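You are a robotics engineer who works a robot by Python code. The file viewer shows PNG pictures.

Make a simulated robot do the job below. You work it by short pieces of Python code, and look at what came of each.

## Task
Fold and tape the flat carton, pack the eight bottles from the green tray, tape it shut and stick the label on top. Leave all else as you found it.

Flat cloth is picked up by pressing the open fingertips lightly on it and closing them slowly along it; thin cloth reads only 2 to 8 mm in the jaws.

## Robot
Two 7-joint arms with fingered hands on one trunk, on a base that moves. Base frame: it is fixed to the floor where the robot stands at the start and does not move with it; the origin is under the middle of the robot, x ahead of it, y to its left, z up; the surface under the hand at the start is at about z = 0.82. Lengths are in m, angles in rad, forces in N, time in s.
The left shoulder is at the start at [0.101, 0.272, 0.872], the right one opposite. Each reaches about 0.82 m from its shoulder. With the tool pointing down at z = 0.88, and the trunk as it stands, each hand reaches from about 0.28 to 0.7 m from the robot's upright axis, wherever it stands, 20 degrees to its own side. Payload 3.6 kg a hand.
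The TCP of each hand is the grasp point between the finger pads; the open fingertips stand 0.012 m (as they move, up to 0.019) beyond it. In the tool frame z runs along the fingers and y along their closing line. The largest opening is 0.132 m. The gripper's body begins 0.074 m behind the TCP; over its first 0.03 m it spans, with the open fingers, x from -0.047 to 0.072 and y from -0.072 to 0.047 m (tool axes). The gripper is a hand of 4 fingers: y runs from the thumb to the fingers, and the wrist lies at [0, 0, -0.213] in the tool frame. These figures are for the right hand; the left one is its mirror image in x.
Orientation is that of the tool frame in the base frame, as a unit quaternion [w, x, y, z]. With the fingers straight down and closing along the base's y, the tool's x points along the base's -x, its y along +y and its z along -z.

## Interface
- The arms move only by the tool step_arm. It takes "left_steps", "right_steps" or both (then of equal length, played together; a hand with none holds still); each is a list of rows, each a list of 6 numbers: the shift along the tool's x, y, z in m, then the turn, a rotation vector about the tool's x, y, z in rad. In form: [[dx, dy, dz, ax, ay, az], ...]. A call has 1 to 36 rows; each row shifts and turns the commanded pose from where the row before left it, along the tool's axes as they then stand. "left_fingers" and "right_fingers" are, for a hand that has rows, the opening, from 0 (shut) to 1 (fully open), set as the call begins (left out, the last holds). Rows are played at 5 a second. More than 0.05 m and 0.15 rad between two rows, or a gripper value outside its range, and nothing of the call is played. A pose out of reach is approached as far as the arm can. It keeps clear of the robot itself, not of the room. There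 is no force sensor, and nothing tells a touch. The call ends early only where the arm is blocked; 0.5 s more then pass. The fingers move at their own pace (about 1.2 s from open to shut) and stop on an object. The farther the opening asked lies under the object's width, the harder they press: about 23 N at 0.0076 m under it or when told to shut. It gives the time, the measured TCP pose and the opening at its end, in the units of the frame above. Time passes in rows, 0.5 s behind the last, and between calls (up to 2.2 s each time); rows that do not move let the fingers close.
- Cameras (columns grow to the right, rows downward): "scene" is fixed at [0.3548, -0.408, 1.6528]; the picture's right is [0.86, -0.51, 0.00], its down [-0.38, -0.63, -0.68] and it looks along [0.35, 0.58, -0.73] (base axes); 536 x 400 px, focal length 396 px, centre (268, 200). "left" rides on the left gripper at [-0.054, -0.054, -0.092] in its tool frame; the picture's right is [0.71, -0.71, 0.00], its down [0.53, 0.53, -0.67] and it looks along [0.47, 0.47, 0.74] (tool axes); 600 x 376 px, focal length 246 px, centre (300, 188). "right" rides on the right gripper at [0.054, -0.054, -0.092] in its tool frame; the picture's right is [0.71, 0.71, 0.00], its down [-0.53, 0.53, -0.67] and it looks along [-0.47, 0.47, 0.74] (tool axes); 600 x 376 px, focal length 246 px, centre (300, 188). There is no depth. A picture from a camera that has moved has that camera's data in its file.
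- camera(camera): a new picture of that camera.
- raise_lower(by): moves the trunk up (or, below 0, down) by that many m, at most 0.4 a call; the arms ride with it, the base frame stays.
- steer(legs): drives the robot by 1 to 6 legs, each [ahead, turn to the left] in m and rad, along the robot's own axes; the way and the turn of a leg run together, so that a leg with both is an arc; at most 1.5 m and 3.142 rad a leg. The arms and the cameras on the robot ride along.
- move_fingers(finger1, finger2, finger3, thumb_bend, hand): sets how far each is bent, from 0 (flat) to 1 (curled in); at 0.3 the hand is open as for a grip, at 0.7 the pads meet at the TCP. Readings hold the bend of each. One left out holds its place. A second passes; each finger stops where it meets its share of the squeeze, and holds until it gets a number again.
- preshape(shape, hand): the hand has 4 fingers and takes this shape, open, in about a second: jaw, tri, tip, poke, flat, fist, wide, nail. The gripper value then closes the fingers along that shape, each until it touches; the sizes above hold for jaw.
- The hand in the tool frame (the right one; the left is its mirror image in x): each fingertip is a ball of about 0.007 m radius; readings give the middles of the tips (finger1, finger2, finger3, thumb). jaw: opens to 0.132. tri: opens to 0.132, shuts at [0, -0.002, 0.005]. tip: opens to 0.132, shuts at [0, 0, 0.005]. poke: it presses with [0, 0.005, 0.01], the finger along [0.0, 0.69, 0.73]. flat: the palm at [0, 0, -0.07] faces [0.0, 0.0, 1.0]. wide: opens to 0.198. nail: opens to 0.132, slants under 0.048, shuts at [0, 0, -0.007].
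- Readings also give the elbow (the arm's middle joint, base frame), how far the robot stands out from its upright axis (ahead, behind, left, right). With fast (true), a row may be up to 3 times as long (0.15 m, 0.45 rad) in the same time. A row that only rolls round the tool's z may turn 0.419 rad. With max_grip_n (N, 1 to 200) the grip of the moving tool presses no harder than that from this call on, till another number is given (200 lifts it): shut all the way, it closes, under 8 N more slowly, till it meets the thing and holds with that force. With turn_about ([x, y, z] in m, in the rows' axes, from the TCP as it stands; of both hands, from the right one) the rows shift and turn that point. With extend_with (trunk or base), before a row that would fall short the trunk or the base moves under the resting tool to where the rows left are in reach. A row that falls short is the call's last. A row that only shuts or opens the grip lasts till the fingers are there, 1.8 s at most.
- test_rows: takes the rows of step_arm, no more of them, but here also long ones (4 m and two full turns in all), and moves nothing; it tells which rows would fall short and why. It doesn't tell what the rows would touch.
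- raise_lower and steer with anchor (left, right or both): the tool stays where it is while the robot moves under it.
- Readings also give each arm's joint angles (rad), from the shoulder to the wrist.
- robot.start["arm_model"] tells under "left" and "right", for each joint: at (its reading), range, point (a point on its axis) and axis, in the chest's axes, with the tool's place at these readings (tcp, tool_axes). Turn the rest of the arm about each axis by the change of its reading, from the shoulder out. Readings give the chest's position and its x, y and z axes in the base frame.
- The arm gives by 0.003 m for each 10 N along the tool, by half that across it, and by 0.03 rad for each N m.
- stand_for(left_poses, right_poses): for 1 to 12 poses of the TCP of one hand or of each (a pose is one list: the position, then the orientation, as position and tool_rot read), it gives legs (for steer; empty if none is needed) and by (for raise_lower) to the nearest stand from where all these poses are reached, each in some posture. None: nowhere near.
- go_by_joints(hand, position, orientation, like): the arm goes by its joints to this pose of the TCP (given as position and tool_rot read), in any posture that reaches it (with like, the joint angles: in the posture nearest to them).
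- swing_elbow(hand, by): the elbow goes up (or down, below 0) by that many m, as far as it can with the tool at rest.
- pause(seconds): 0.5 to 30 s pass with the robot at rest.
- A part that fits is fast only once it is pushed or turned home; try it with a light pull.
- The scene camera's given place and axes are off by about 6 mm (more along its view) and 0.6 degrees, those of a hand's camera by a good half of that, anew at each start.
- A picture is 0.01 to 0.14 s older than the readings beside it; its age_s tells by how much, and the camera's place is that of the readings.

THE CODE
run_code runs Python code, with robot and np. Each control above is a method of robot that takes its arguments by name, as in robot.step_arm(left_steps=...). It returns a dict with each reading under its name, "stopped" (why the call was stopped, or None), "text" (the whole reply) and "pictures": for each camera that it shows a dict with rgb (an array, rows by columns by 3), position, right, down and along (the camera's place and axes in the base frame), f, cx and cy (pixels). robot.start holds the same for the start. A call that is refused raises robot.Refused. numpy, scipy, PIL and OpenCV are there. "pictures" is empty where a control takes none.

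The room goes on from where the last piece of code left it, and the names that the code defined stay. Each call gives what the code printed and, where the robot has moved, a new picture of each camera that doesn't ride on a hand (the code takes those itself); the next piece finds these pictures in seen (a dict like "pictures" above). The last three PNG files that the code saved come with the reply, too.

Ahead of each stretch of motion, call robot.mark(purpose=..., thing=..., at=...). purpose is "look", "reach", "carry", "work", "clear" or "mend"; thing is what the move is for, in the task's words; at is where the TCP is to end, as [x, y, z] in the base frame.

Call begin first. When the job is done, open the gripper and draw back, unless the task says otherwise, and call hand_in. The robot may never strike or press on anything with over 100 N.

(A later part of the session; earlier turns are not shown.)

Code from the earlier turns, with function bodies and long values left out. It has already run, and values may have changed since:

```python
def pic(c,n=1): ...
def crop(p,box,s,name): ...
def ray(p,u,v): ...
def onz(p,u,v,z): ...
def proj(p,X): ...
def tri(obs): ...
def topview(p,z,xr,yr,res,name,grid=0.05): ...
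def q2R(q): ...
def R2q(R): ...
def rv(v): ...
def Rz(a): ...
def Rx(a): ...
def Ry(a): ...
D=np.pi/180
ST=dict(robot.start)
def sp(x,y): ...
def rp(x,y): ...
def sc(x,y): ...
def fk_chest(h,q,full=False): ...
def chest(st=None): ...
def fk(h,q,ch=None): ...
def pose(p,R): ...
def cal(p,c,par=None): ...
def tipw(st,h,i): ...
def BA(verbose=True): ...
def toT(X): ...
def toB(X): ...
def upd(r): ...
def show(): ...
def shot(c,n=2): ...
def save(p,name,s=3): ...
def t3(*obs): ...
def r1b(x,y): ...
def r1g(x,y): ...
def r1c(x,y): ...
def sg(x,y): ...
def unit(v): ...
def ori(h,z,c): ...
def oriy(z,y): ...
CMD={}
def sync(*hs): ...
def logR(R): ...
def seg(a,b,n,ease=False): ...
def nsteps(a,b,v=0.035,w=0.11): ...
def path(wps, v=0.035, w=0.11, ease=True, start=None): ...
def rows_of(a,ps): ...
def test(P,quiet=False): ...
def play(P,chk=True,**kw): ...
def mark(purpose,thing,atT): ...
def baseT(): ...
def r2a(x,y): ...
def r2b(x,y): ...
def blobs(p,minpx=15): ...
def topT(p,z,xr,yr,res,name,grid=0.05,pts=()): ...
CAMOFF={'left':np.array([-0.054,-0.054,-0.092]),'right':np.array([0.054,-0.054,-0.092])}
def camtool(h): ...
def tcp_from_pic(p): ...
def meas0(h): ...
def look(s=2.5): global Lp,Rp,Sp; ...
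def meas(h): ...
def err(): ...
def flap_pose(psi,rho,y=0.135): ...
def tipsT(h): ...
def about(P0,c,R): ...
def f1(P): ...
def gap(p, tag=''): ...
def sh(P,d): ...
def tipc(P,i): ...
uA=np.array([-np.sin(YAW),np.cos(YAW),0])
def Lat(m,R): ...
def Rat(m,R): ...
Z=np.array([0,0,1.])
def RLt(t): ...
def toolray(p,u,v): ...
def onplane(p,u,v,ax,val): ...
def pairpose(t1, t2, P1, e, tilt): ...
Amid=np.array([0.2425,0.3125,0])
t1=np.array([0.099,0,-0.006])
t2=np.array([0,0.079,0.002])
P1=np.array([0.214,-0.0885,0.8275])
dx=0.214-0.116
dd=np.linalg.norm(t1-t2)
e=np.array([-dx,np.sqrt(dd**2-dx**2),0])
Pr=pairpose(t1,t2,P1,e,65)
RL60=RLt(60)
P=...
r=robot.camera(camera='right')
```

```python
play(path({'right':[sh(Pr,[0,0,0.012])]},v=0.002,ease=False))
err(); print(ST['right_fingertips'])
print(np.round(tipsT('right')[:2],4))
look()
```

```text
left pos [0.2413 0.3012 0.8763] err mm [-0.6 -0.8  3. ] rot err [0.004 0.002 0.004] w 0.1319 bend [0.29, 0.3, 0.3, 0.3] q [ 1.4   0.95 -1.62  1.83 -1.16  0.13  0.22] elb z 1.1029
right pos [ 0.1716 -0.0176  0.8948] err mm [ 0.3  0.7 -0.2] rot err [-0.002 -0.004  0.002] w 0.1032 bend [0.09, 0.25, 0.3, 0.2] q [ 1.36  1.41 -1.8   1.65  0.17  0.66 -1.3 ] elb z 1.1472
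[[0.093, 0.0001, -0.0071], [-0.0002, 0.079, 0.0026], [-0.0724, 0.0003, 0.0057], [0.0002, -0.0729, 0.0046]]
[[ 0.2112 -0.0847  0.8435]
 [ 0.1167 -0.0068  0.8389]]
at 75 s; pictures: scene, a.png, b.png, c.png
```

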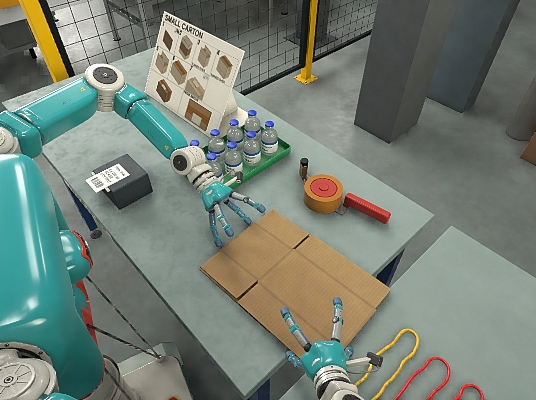

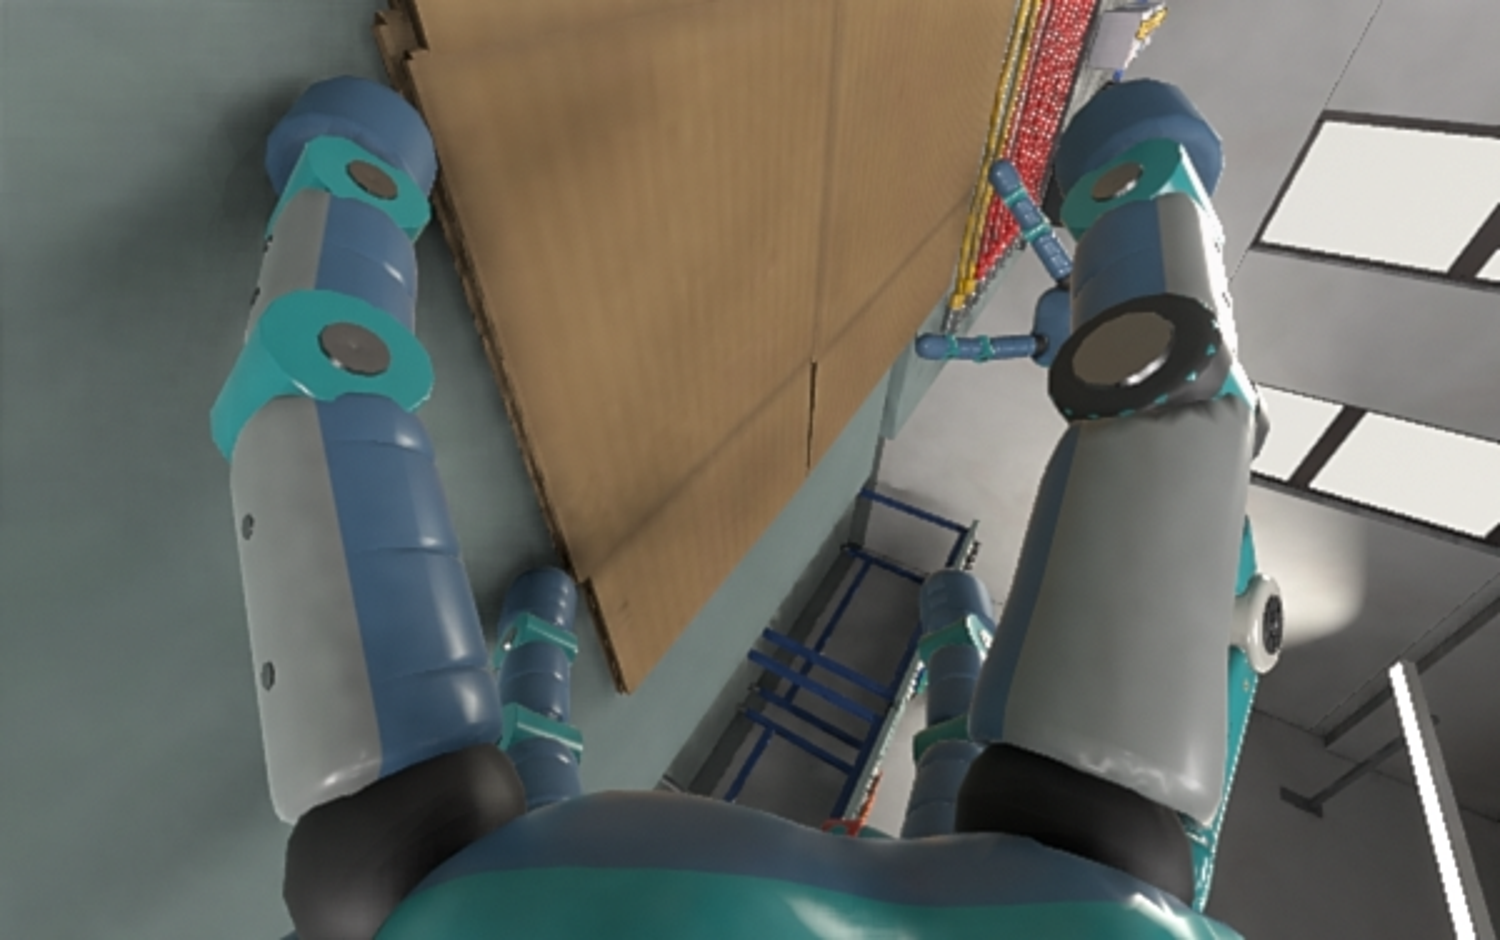

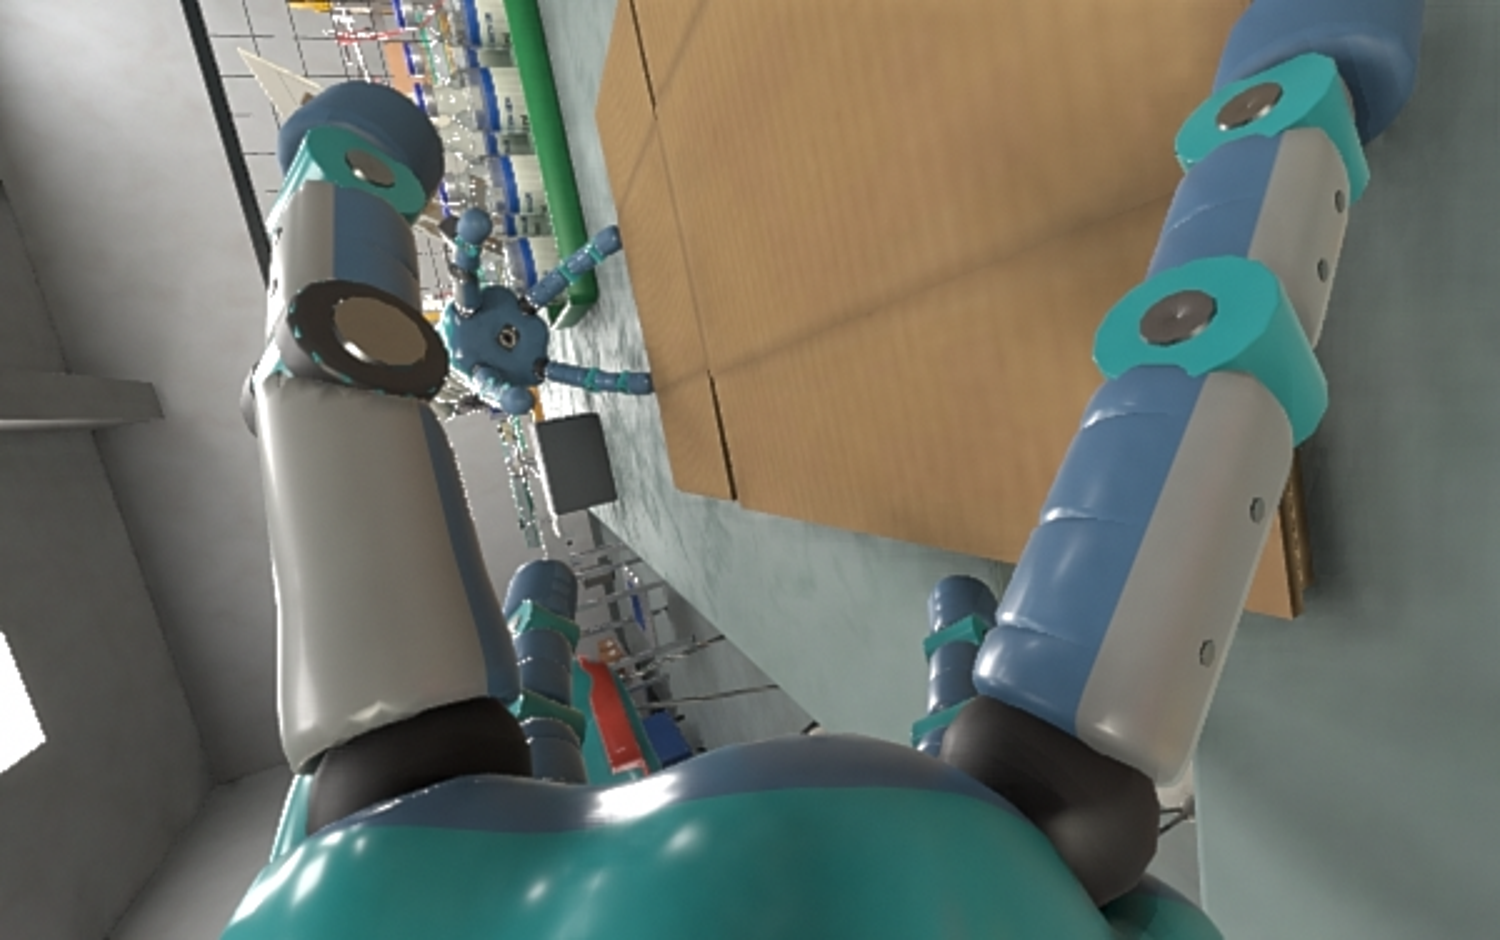

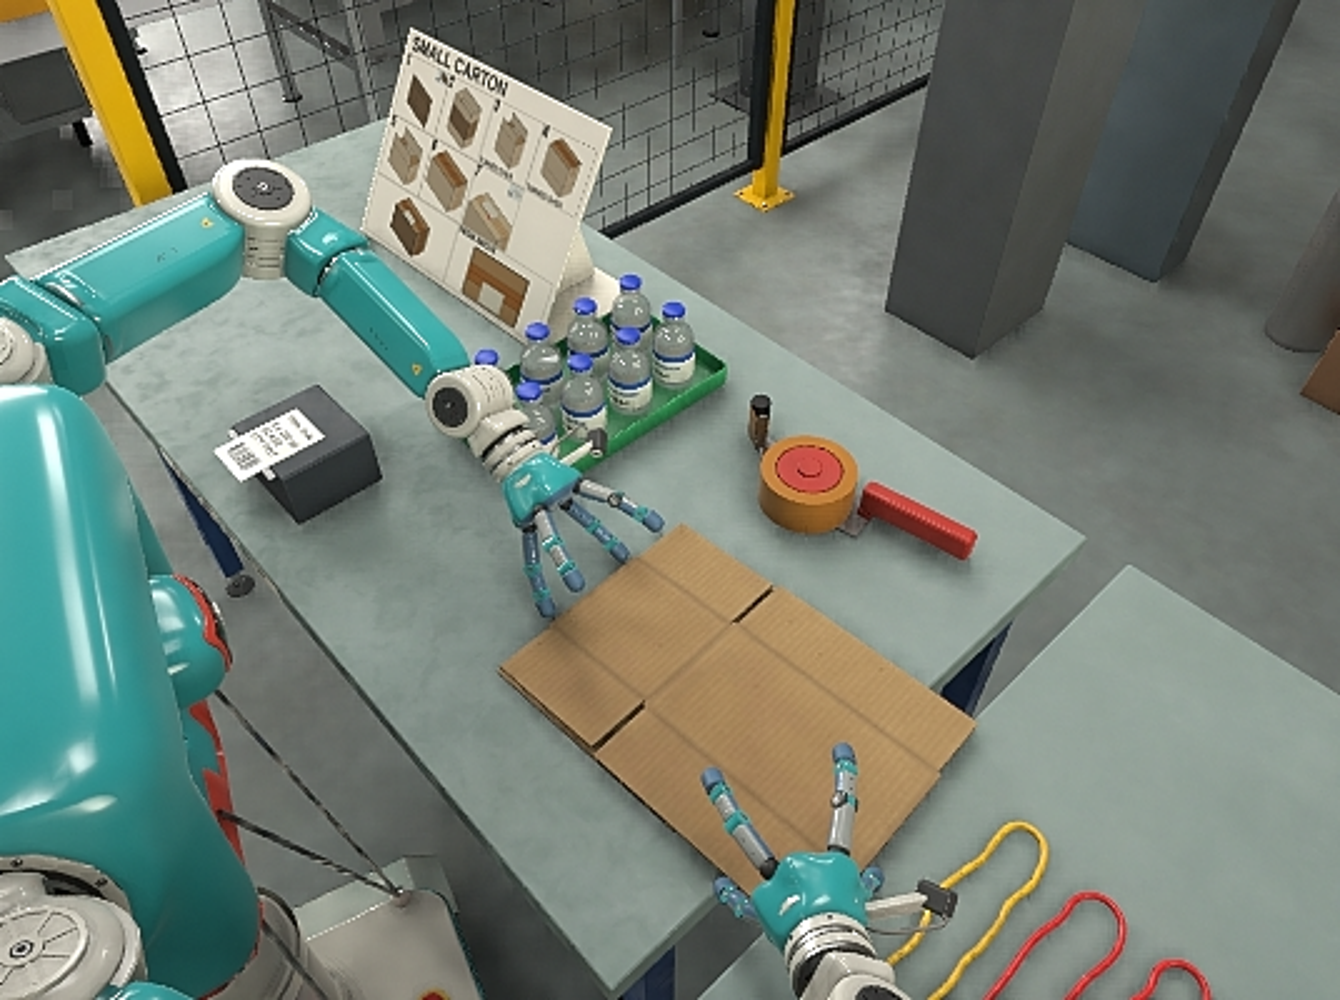

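```python
def oT_(p,u,v,z,s=2.5): return toT(onz(p,u/s,v/s,z))
for u,v in [(742,506),(900,540),(1005,561),(1250,609),(1293,617),(1281,515)]: print((u,v),np.round(oT_(Rp,u,v,0.8313),4))
print('crease',[np.round(oT_(Rp,u,v,0.8313),4) for u,v in [(712,368),(950,283),(1165,203)]])
print('slot',[np.round(oT_(Rp,u,v,0.8313),4) for u,v in [(710,371),(733,499)]])
print('A',[np.round(oT_(Lp,u,v,0.826),4) for u,v in [(410,57),(445,190),(520,420),(583,578),(592,578),(630,690)]])
print('Aflap',[np.round(oT_(Lp,u,v,z),4) for u,v,z in [(630,690,0.826),(720,578,0.8285),(806,472,0.8313)]])
```

```text
(742, 506) [0.1178 0.16   0.8313]
(900, 540) [0.1258 0.027  0.8313]
(1005, 561) [ 0.1288 -0.0156  0.8313]
(1250, 609) [ 0.1327 -0.0687  0.8313]
(1293, 617) [ 0.1332 -0.0746  0.8313]
(1281, 515) [ 0.1496 -0.0735  0.8313]
crease [array([0.1887, 0.1665, 0.8313]), array([ 0.197 , -0.0081,  0.8313]), array([ 0.1999, -0.0591,  0.8313])]
slot [array([0.1874, 0.1702, 0.8313]), array([0.12  , 0.1715, 0.8313])]
A [array([0.301, 0.316, 0.826]), array([0.2832, 0.3162, 0.826 ]), array([0.2366, 0.3133, 0.826 ]), array([0.179 , 0.3061, 0.826 ]), array([0.176, 0.303, 0.826]), array([0.1081, 0.2963, 0.826 ])]
Aflap [array([0.1081, 0.2963, 0.826 ]), array([0.1143, 0.2392, 0.8285]), array([0.1207, 0.1644, 0.8313])]
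at 75 s; pictures: none, as the robot has not moved
```

```python
t1=np.array([0.093,0,-0.007]); t2=np.array([0,0.079,0.0026]); dd=np.linalg.norm(t1-t2)
def RP(P1,dx,dz,tilt=65):
    return pairpose(t1,t2,P1,[-dx,np.sqrt(dd**2-dx**2-dz**2),dz],tilt)
P1=np.array([0.213,-0.0885,0.8288])
Pr=RP(P1,0.096,-0.002); print(Pr[0]+Pr[1]@t2)
mark('work','flat carton',Pr[0])
P=path({'left':[Lat(Amid+uA*0.008+Z*0.8274,RL60),Lat(Amid-uA*0.008+Z*0.8268,RL60)],'right':[Pr,None]},v=[0.004,0.004],ease=False)
play(P); err(); print(ST['right_fingertips'])
print(np.round(tipsT('left')[:2],4)); print(np.round(tipsT('right')[:2],4))
look()
```

```text
[ 0.117  -0.0126  0.8268]
left pos [0.2435 0.2837 0.876 ] err mm [0.3 0.6 2.2] rot err [0.01  0.004 0.002] w 0.1315 bend [0.3, 0.3, 0.3, 0.3] q [ 1.44  0.89 -1.66  1.79 -1.16  0.12  0.26] elb z 1.1071
right pos [ 0.1726 -0.0226  0.8802] err mm [-0.5  0.3 -1.4] rot err [-0.002 -0.004 -0.004] w 0.1046 bend [0.08, 0.25, 0.3, 0.19] q [ 1.33  1.38 -1.79  1.6   0.17  0.71 -1.31] elb z 1.1363
[[0.0938, -0.0001, -0.0084], [-0.0002, 0.079, 0.0026], [-0.0724, 0.0003, 0.0057], [0.0002, -0.0729, 0.0046]]
[[0.2933 0.3086 0.8286]
 [0.1903 0.3032 0.8289]]
[[ 0.2122 -0.0901  0.828 ]
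 [ 0.1167 -0.0121  0.8253]]
at 77 s; pictures: scene, a.png, b.png, c.png
```

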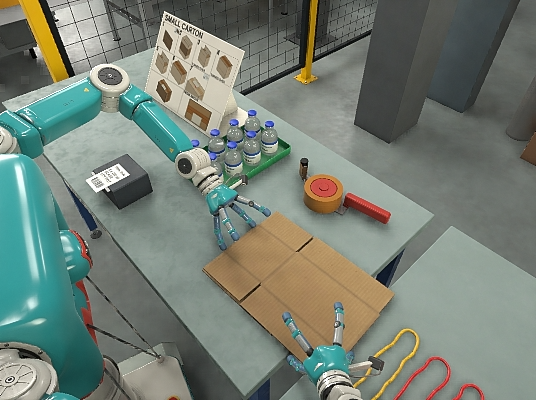

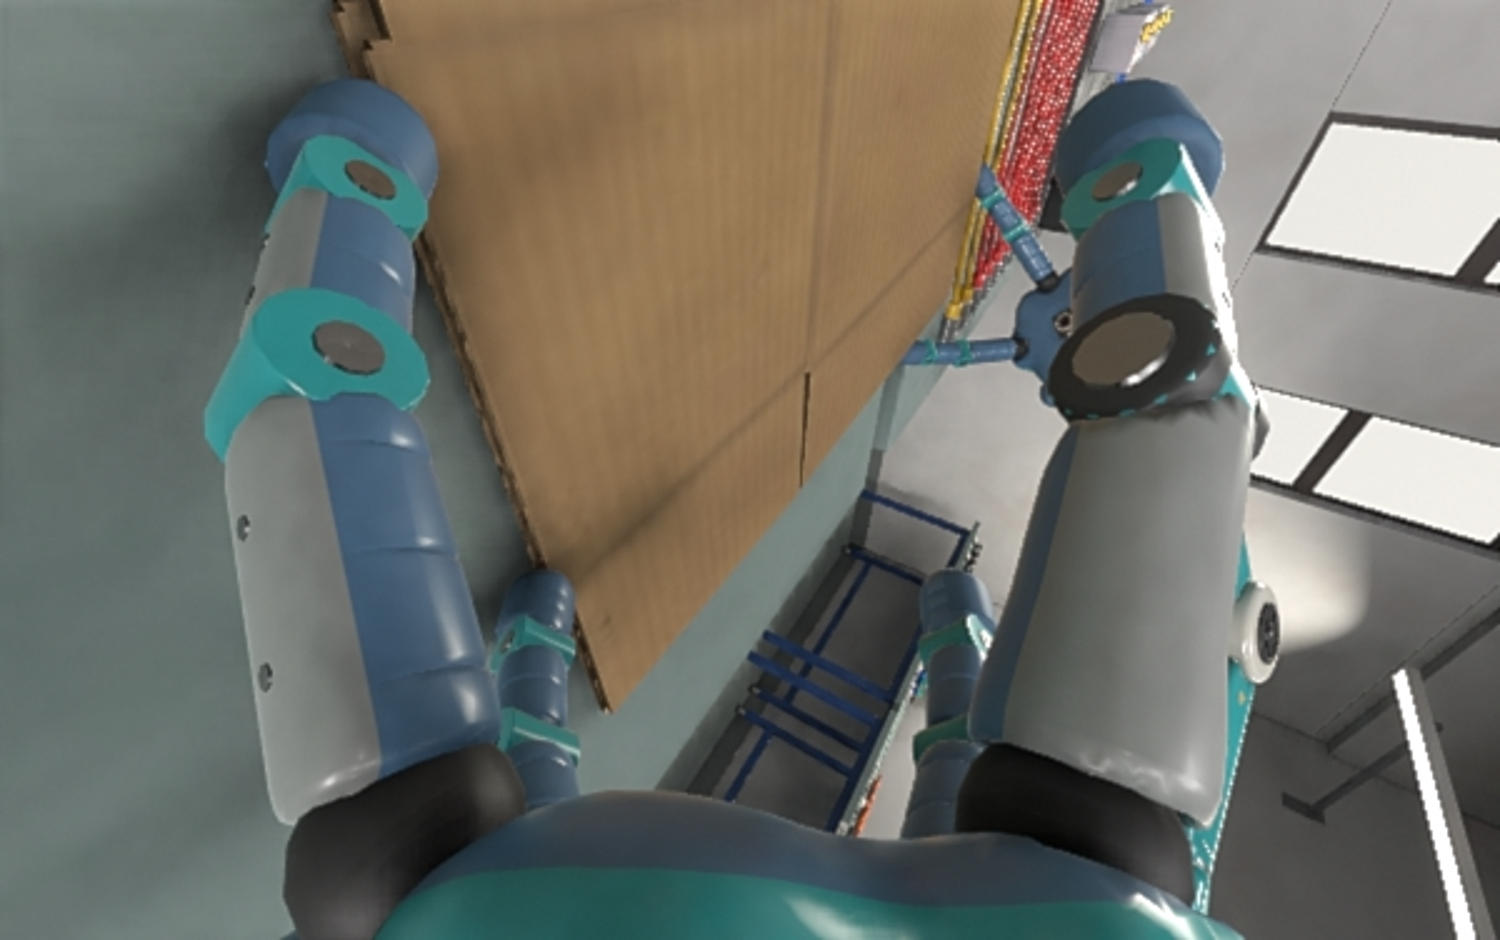

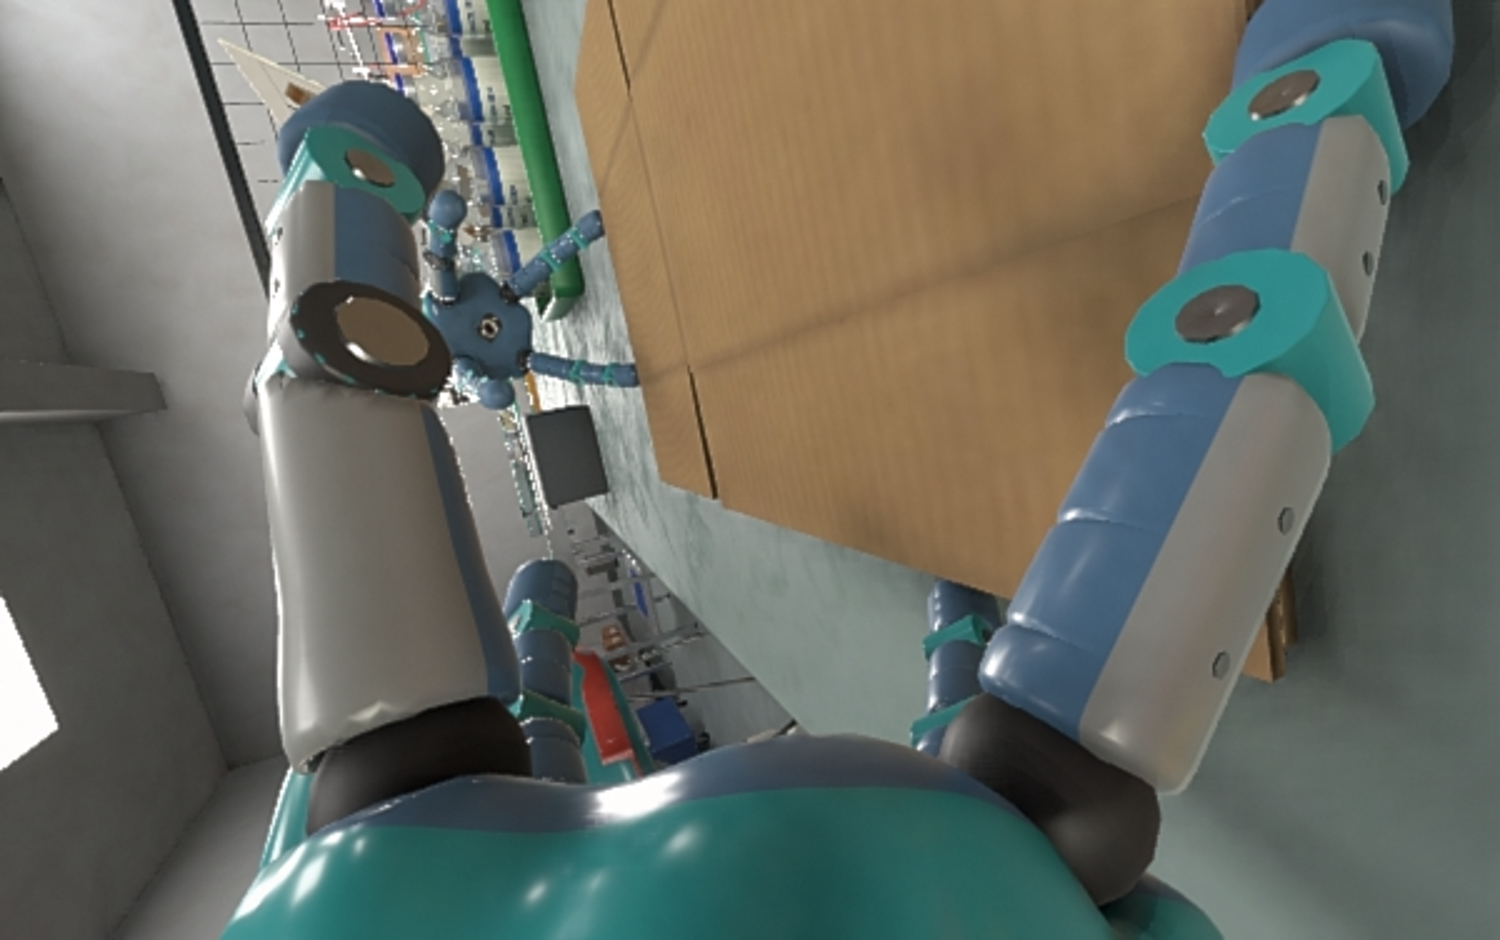

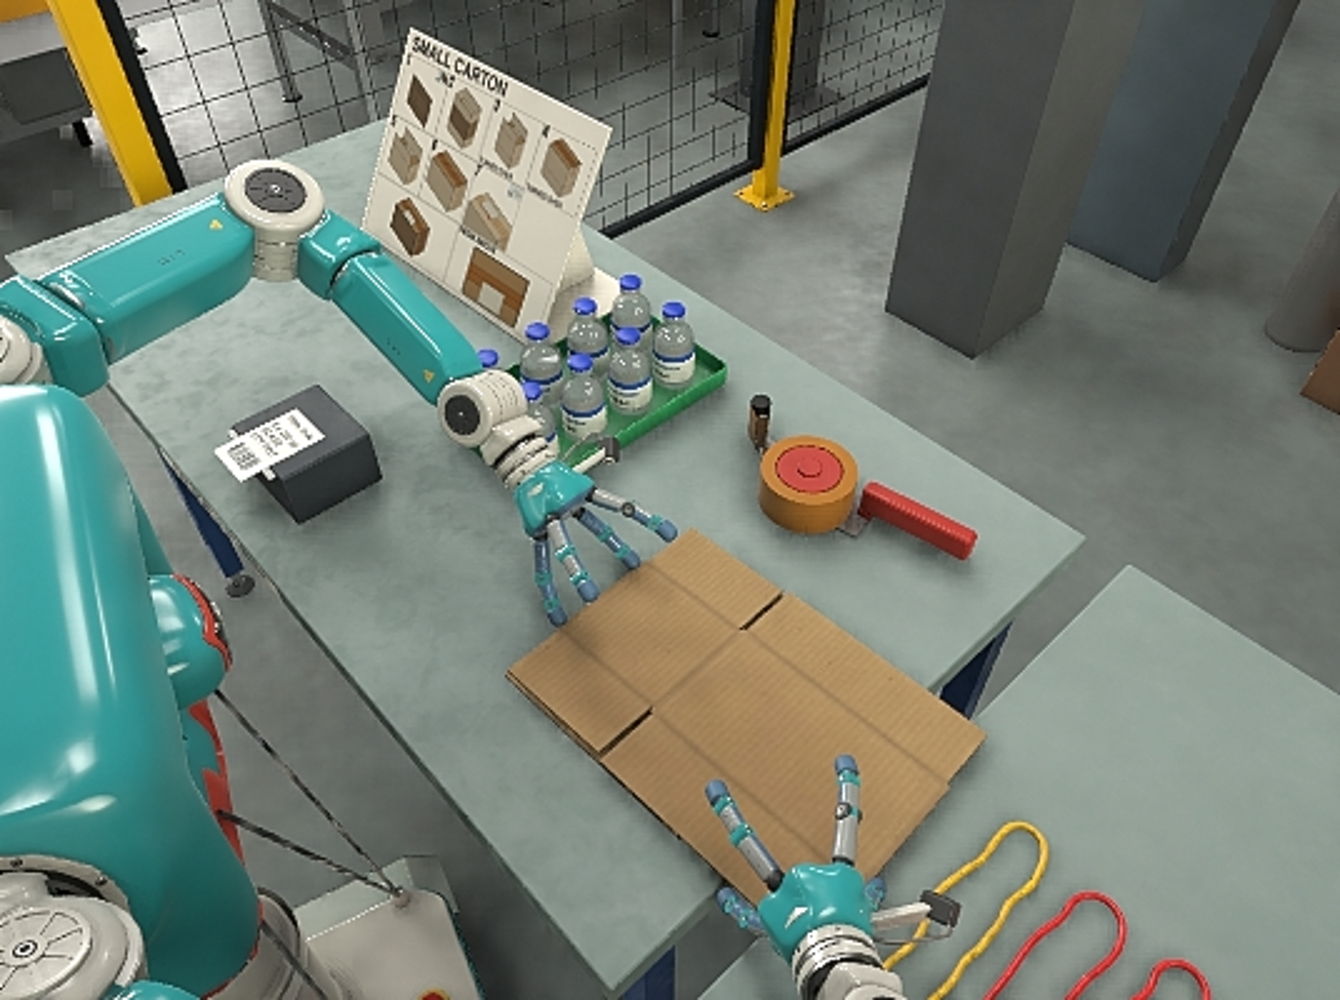

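```python
for u,v in [(722,505),(850,548),(935,578),(1018,599),(1243,674),(1273,681)]: print((u,v),np.round(oT_(Rp,u,v,0.8313),4))
print('C',[np.round(oT_(Rp,u,v,0.8313),4) for u,v in [(1243,5),(1266,615)]])
crop(Rp,(340,200,540,300),6,'a.png'); crop(Lp,(330,50,440,170),8,'b.png'); crop(Sp,(230,290,400,400),7,'c.png')
```

```text
(722, 505) [0.1197 0.1526 0.8313]
(850, 548) [0.1248 0.0316 0.8313]
(935, 578) [ 0.1261 -0.0094  0.8313]
(1018, 599) [ 0.129  -0.0368  0.8313]
(1243, 674) [ 0.1305 -0.0797  0.8313]
(1273, 681) [ 0.1311 -0.0836  0.8313]
C [array([ 0.2195, -0.0825,  0.8313]), array([ 0.1411, -0.083 ,  0.8313])]
at 77 s; pictures: a.png, b.png, c.png
```

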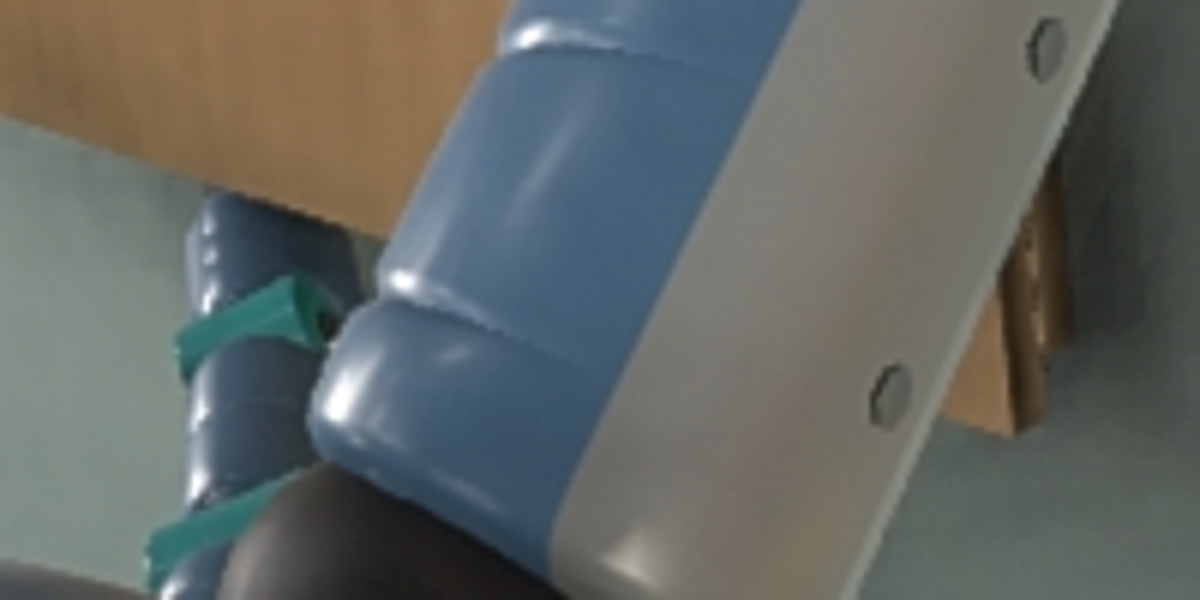

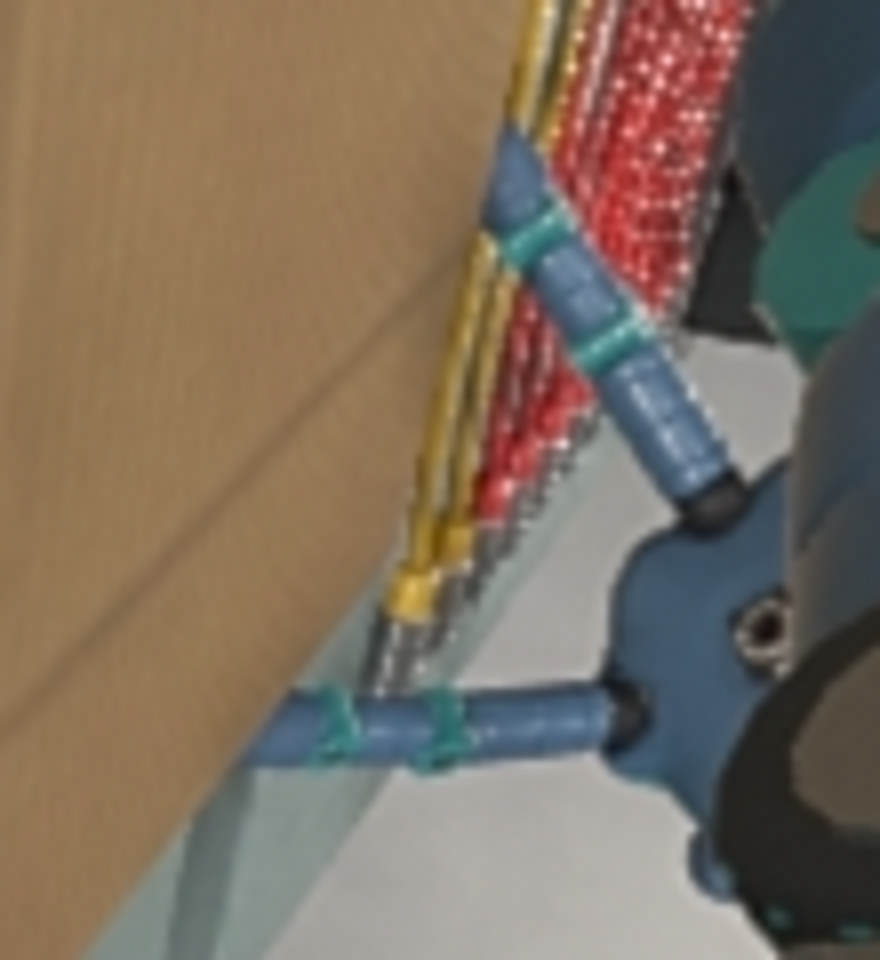

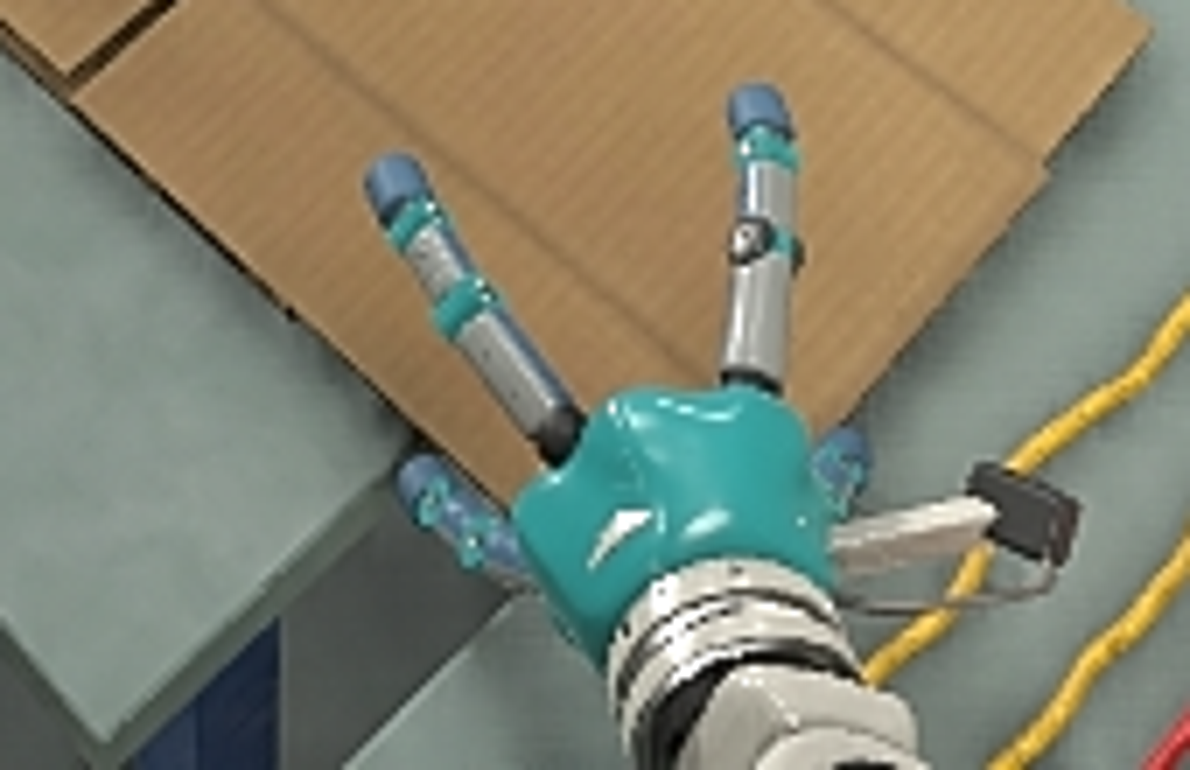

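```python
LA=Lat(Amid-uA*0.0155+Z*0.8268,RL60)
P1=np.array([0.213,-0.091,0.8288])
P=path({'left':[LA,None,None,None],'right':[RP(P1,0.096,-0.0015),RP(P1,0.0895,-0.001),RP(P1+Z*0.003,0.0895,0.002),RP(P1+Z*0.014+uA*0.001,0.0895,0.005)]},v=[0.003,0.002,0.0015,0.002],w=0.03,ease=False)
mark('work','flat carton',P['right'][-1][0])
play(P); err(); print(ST['right_fingertips'])
print(np.round(tipsT('left')[:2],4)); print(np.round(tipsT('right')[:2],4))
look()
```

```text
left pos [0.2442 0.2779 0.8747] err mm [0.4 2.3 0.8] rot err [0.017 0.001 0.001] w 0.1314 bend [0.3, 0.3, 0.3, 0.3] q [ 1.46  0.87 -1.69  1.77 -1.16  0.1   0.28] elb z 1.1128
right pos [ 0.1811 -0.0266  0.898 ] err mm [ 0.4 -3.2 -1.7] rot err [-0.013 -0.002 -0.004] w 0.1038 bend [0.09, 0.24, 0.3, 0.18] q [ 1.38  1.4  -1.8   1.63  0.18  0.65 -1.2 ] elb z 1.146
[[0.0931, -0.0006, -0.007], [-0.0003, 0.0783, 0.003], [-0.0724, 0.0003, 0.0057], [0.0002, -0.0729, 0.0046]]
[[0.2941 0.3032 0.8276]
 [0.191  0.2978 0.8276]]
[[ 0.2136 -0.0942  0.8424]
 [ 0.1246 -0.0099  0.8463]]
at 81 s; pictures: scene, a.png, b.png, c.png
```

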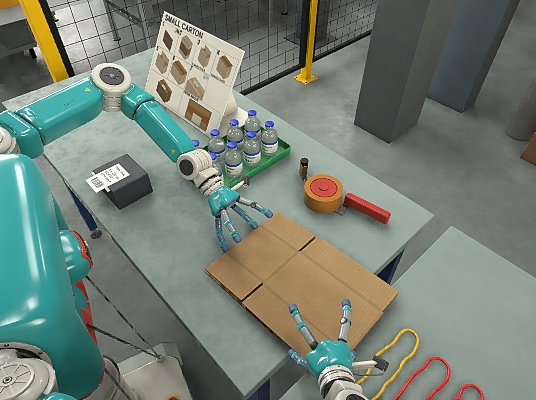

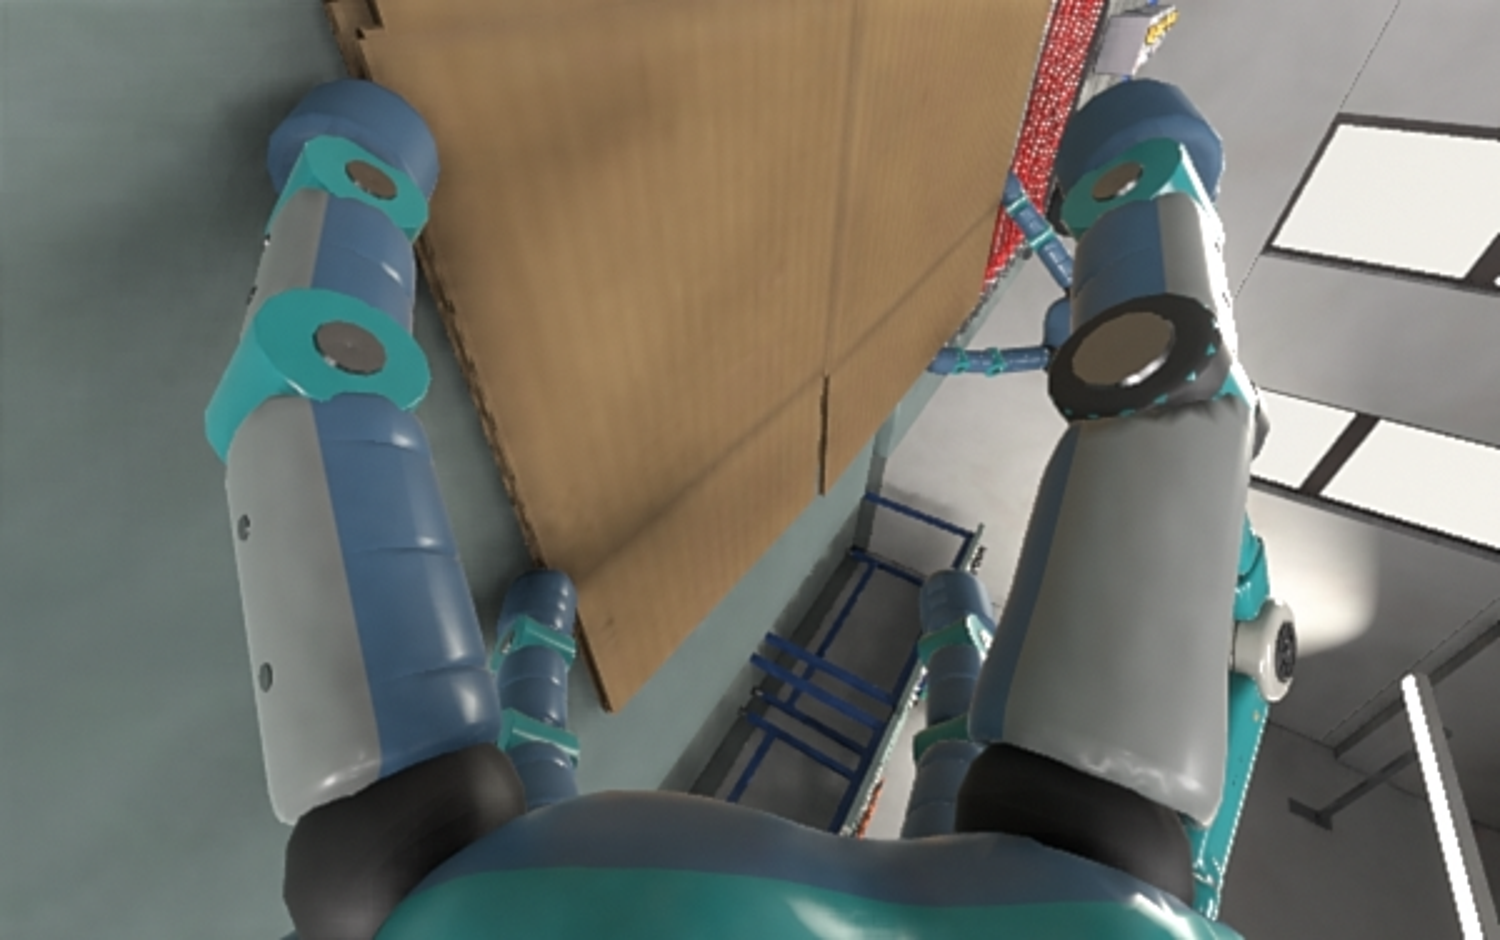

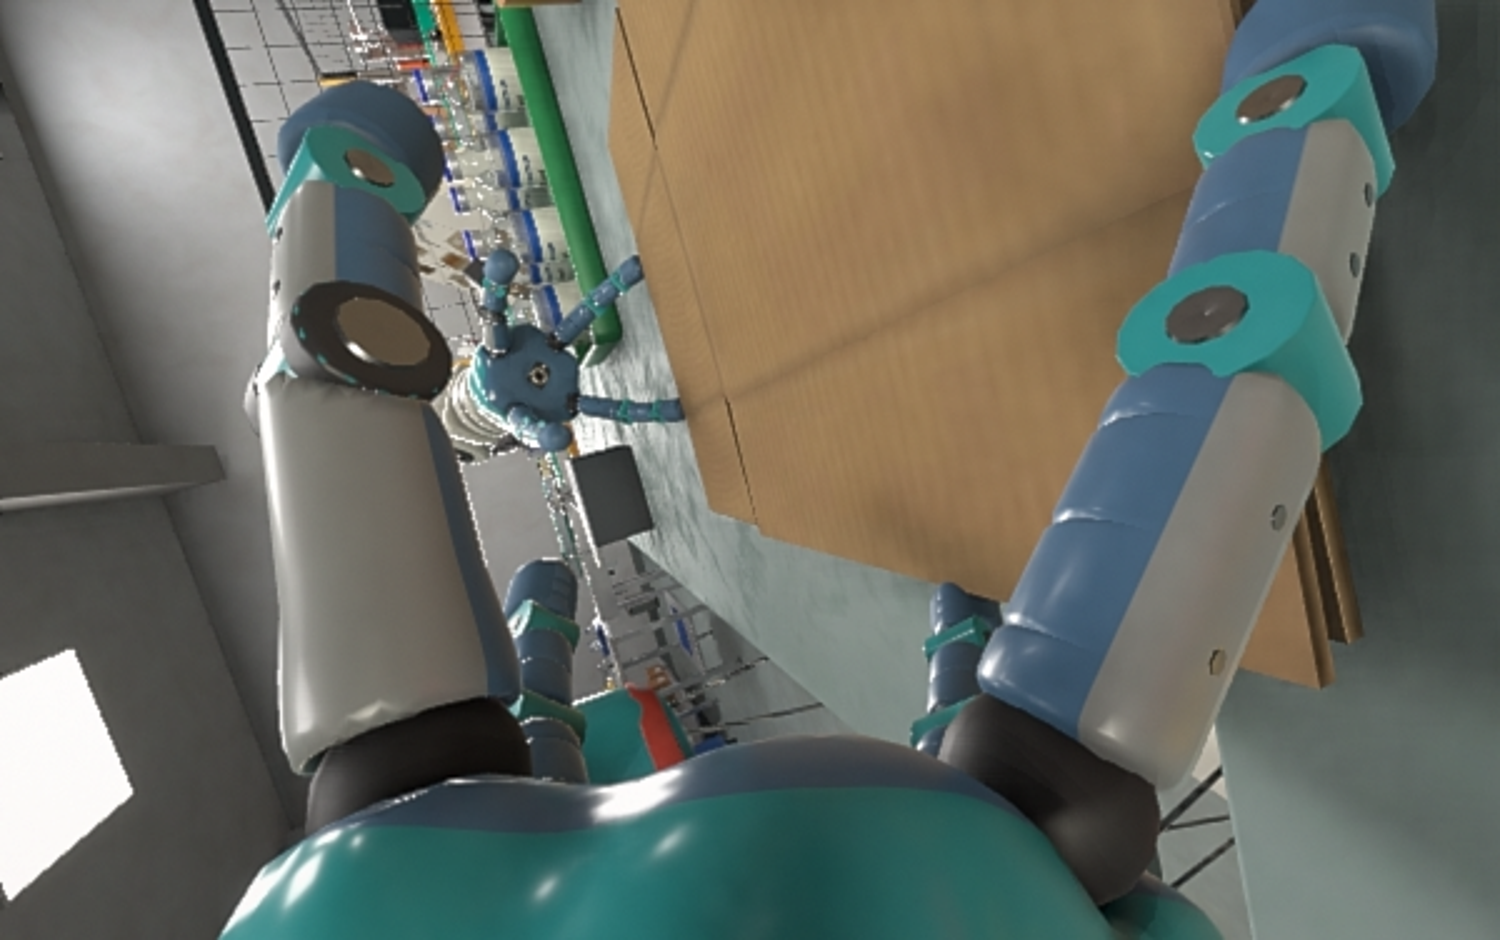

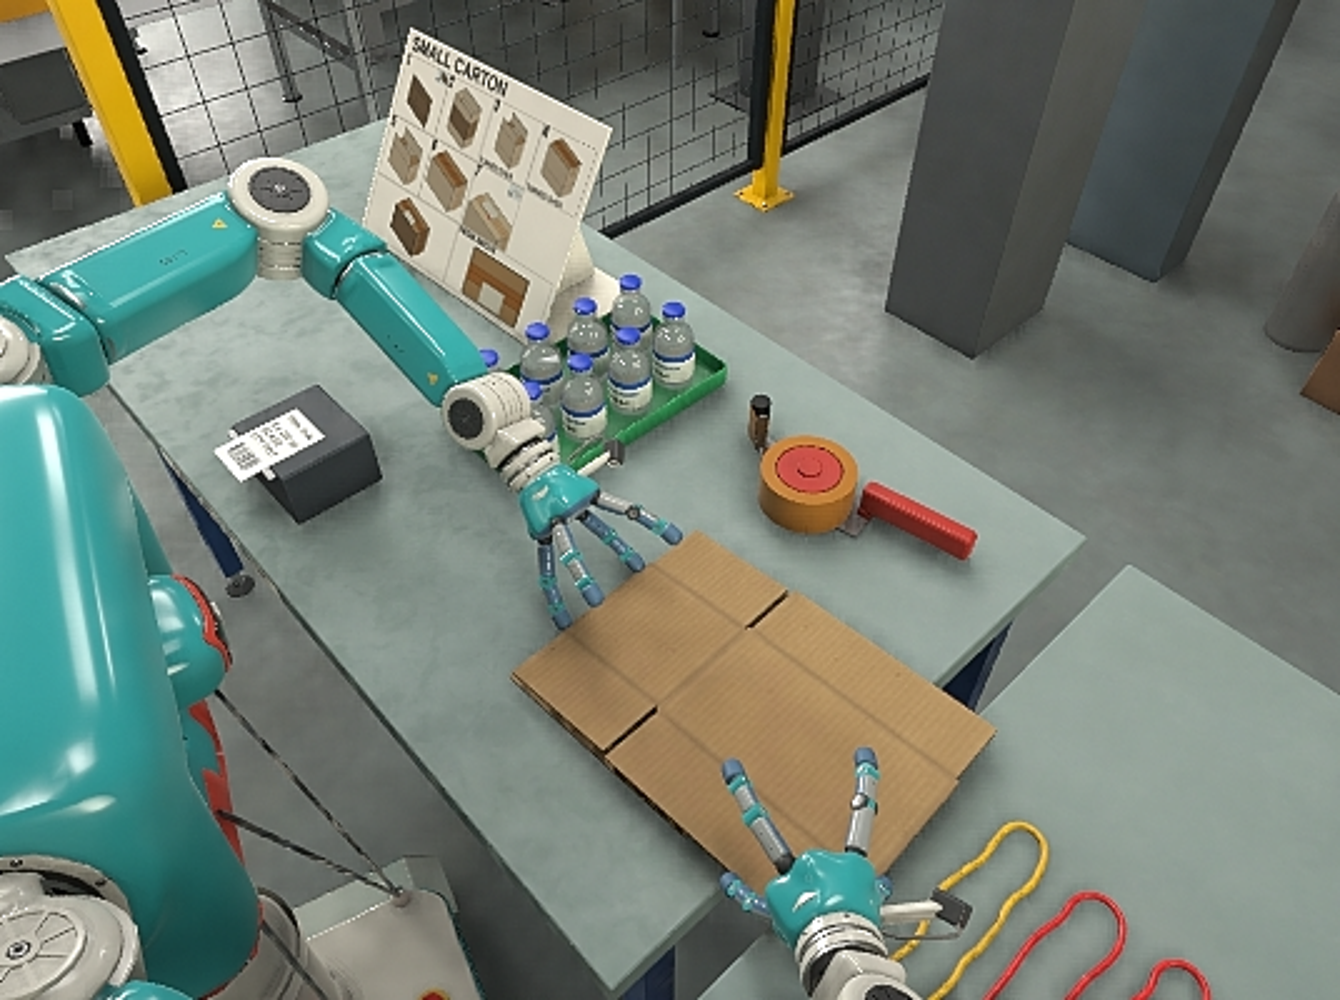

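```python
def T3(*o,s=2.5): 
    X,e=t3(*[(p,u/s,v/s) for p,u,v in o]); return np.round(X,4),np.round(e,1).tolist()
print('slot in',T3((Sp,657,708),(Lp,827,376),(Rp,726,396)))
print('slot out',T3((Sp,607,748),(Lp,823,492),(Rp,757,523)))
print('far slot in',T3((Sp,748,627),(Rp,655,148)))
crop(Sp,(195,255,305,365),10,'a.png'); crop(Rp,(340,160,560,290),6,'b.png')
```

```text
slot in (array([0.1899, 0.1566, 0.838 ]), [[-0.1, -0.2], [-0.0, -1.2], [0.0, 0.8]])
slot out (array([0.126 , 0.1536, 0.8414]), [[-0.2, 0.6], [-0.4, -0.2], [-1.1, -0.5]])
far slot in (array([0.3171, 0.163 , 0.839 ]), [[-0.6, 0.4], [-0.8, -1.4]])
at 81 s; pictures: a.png, b.png
```

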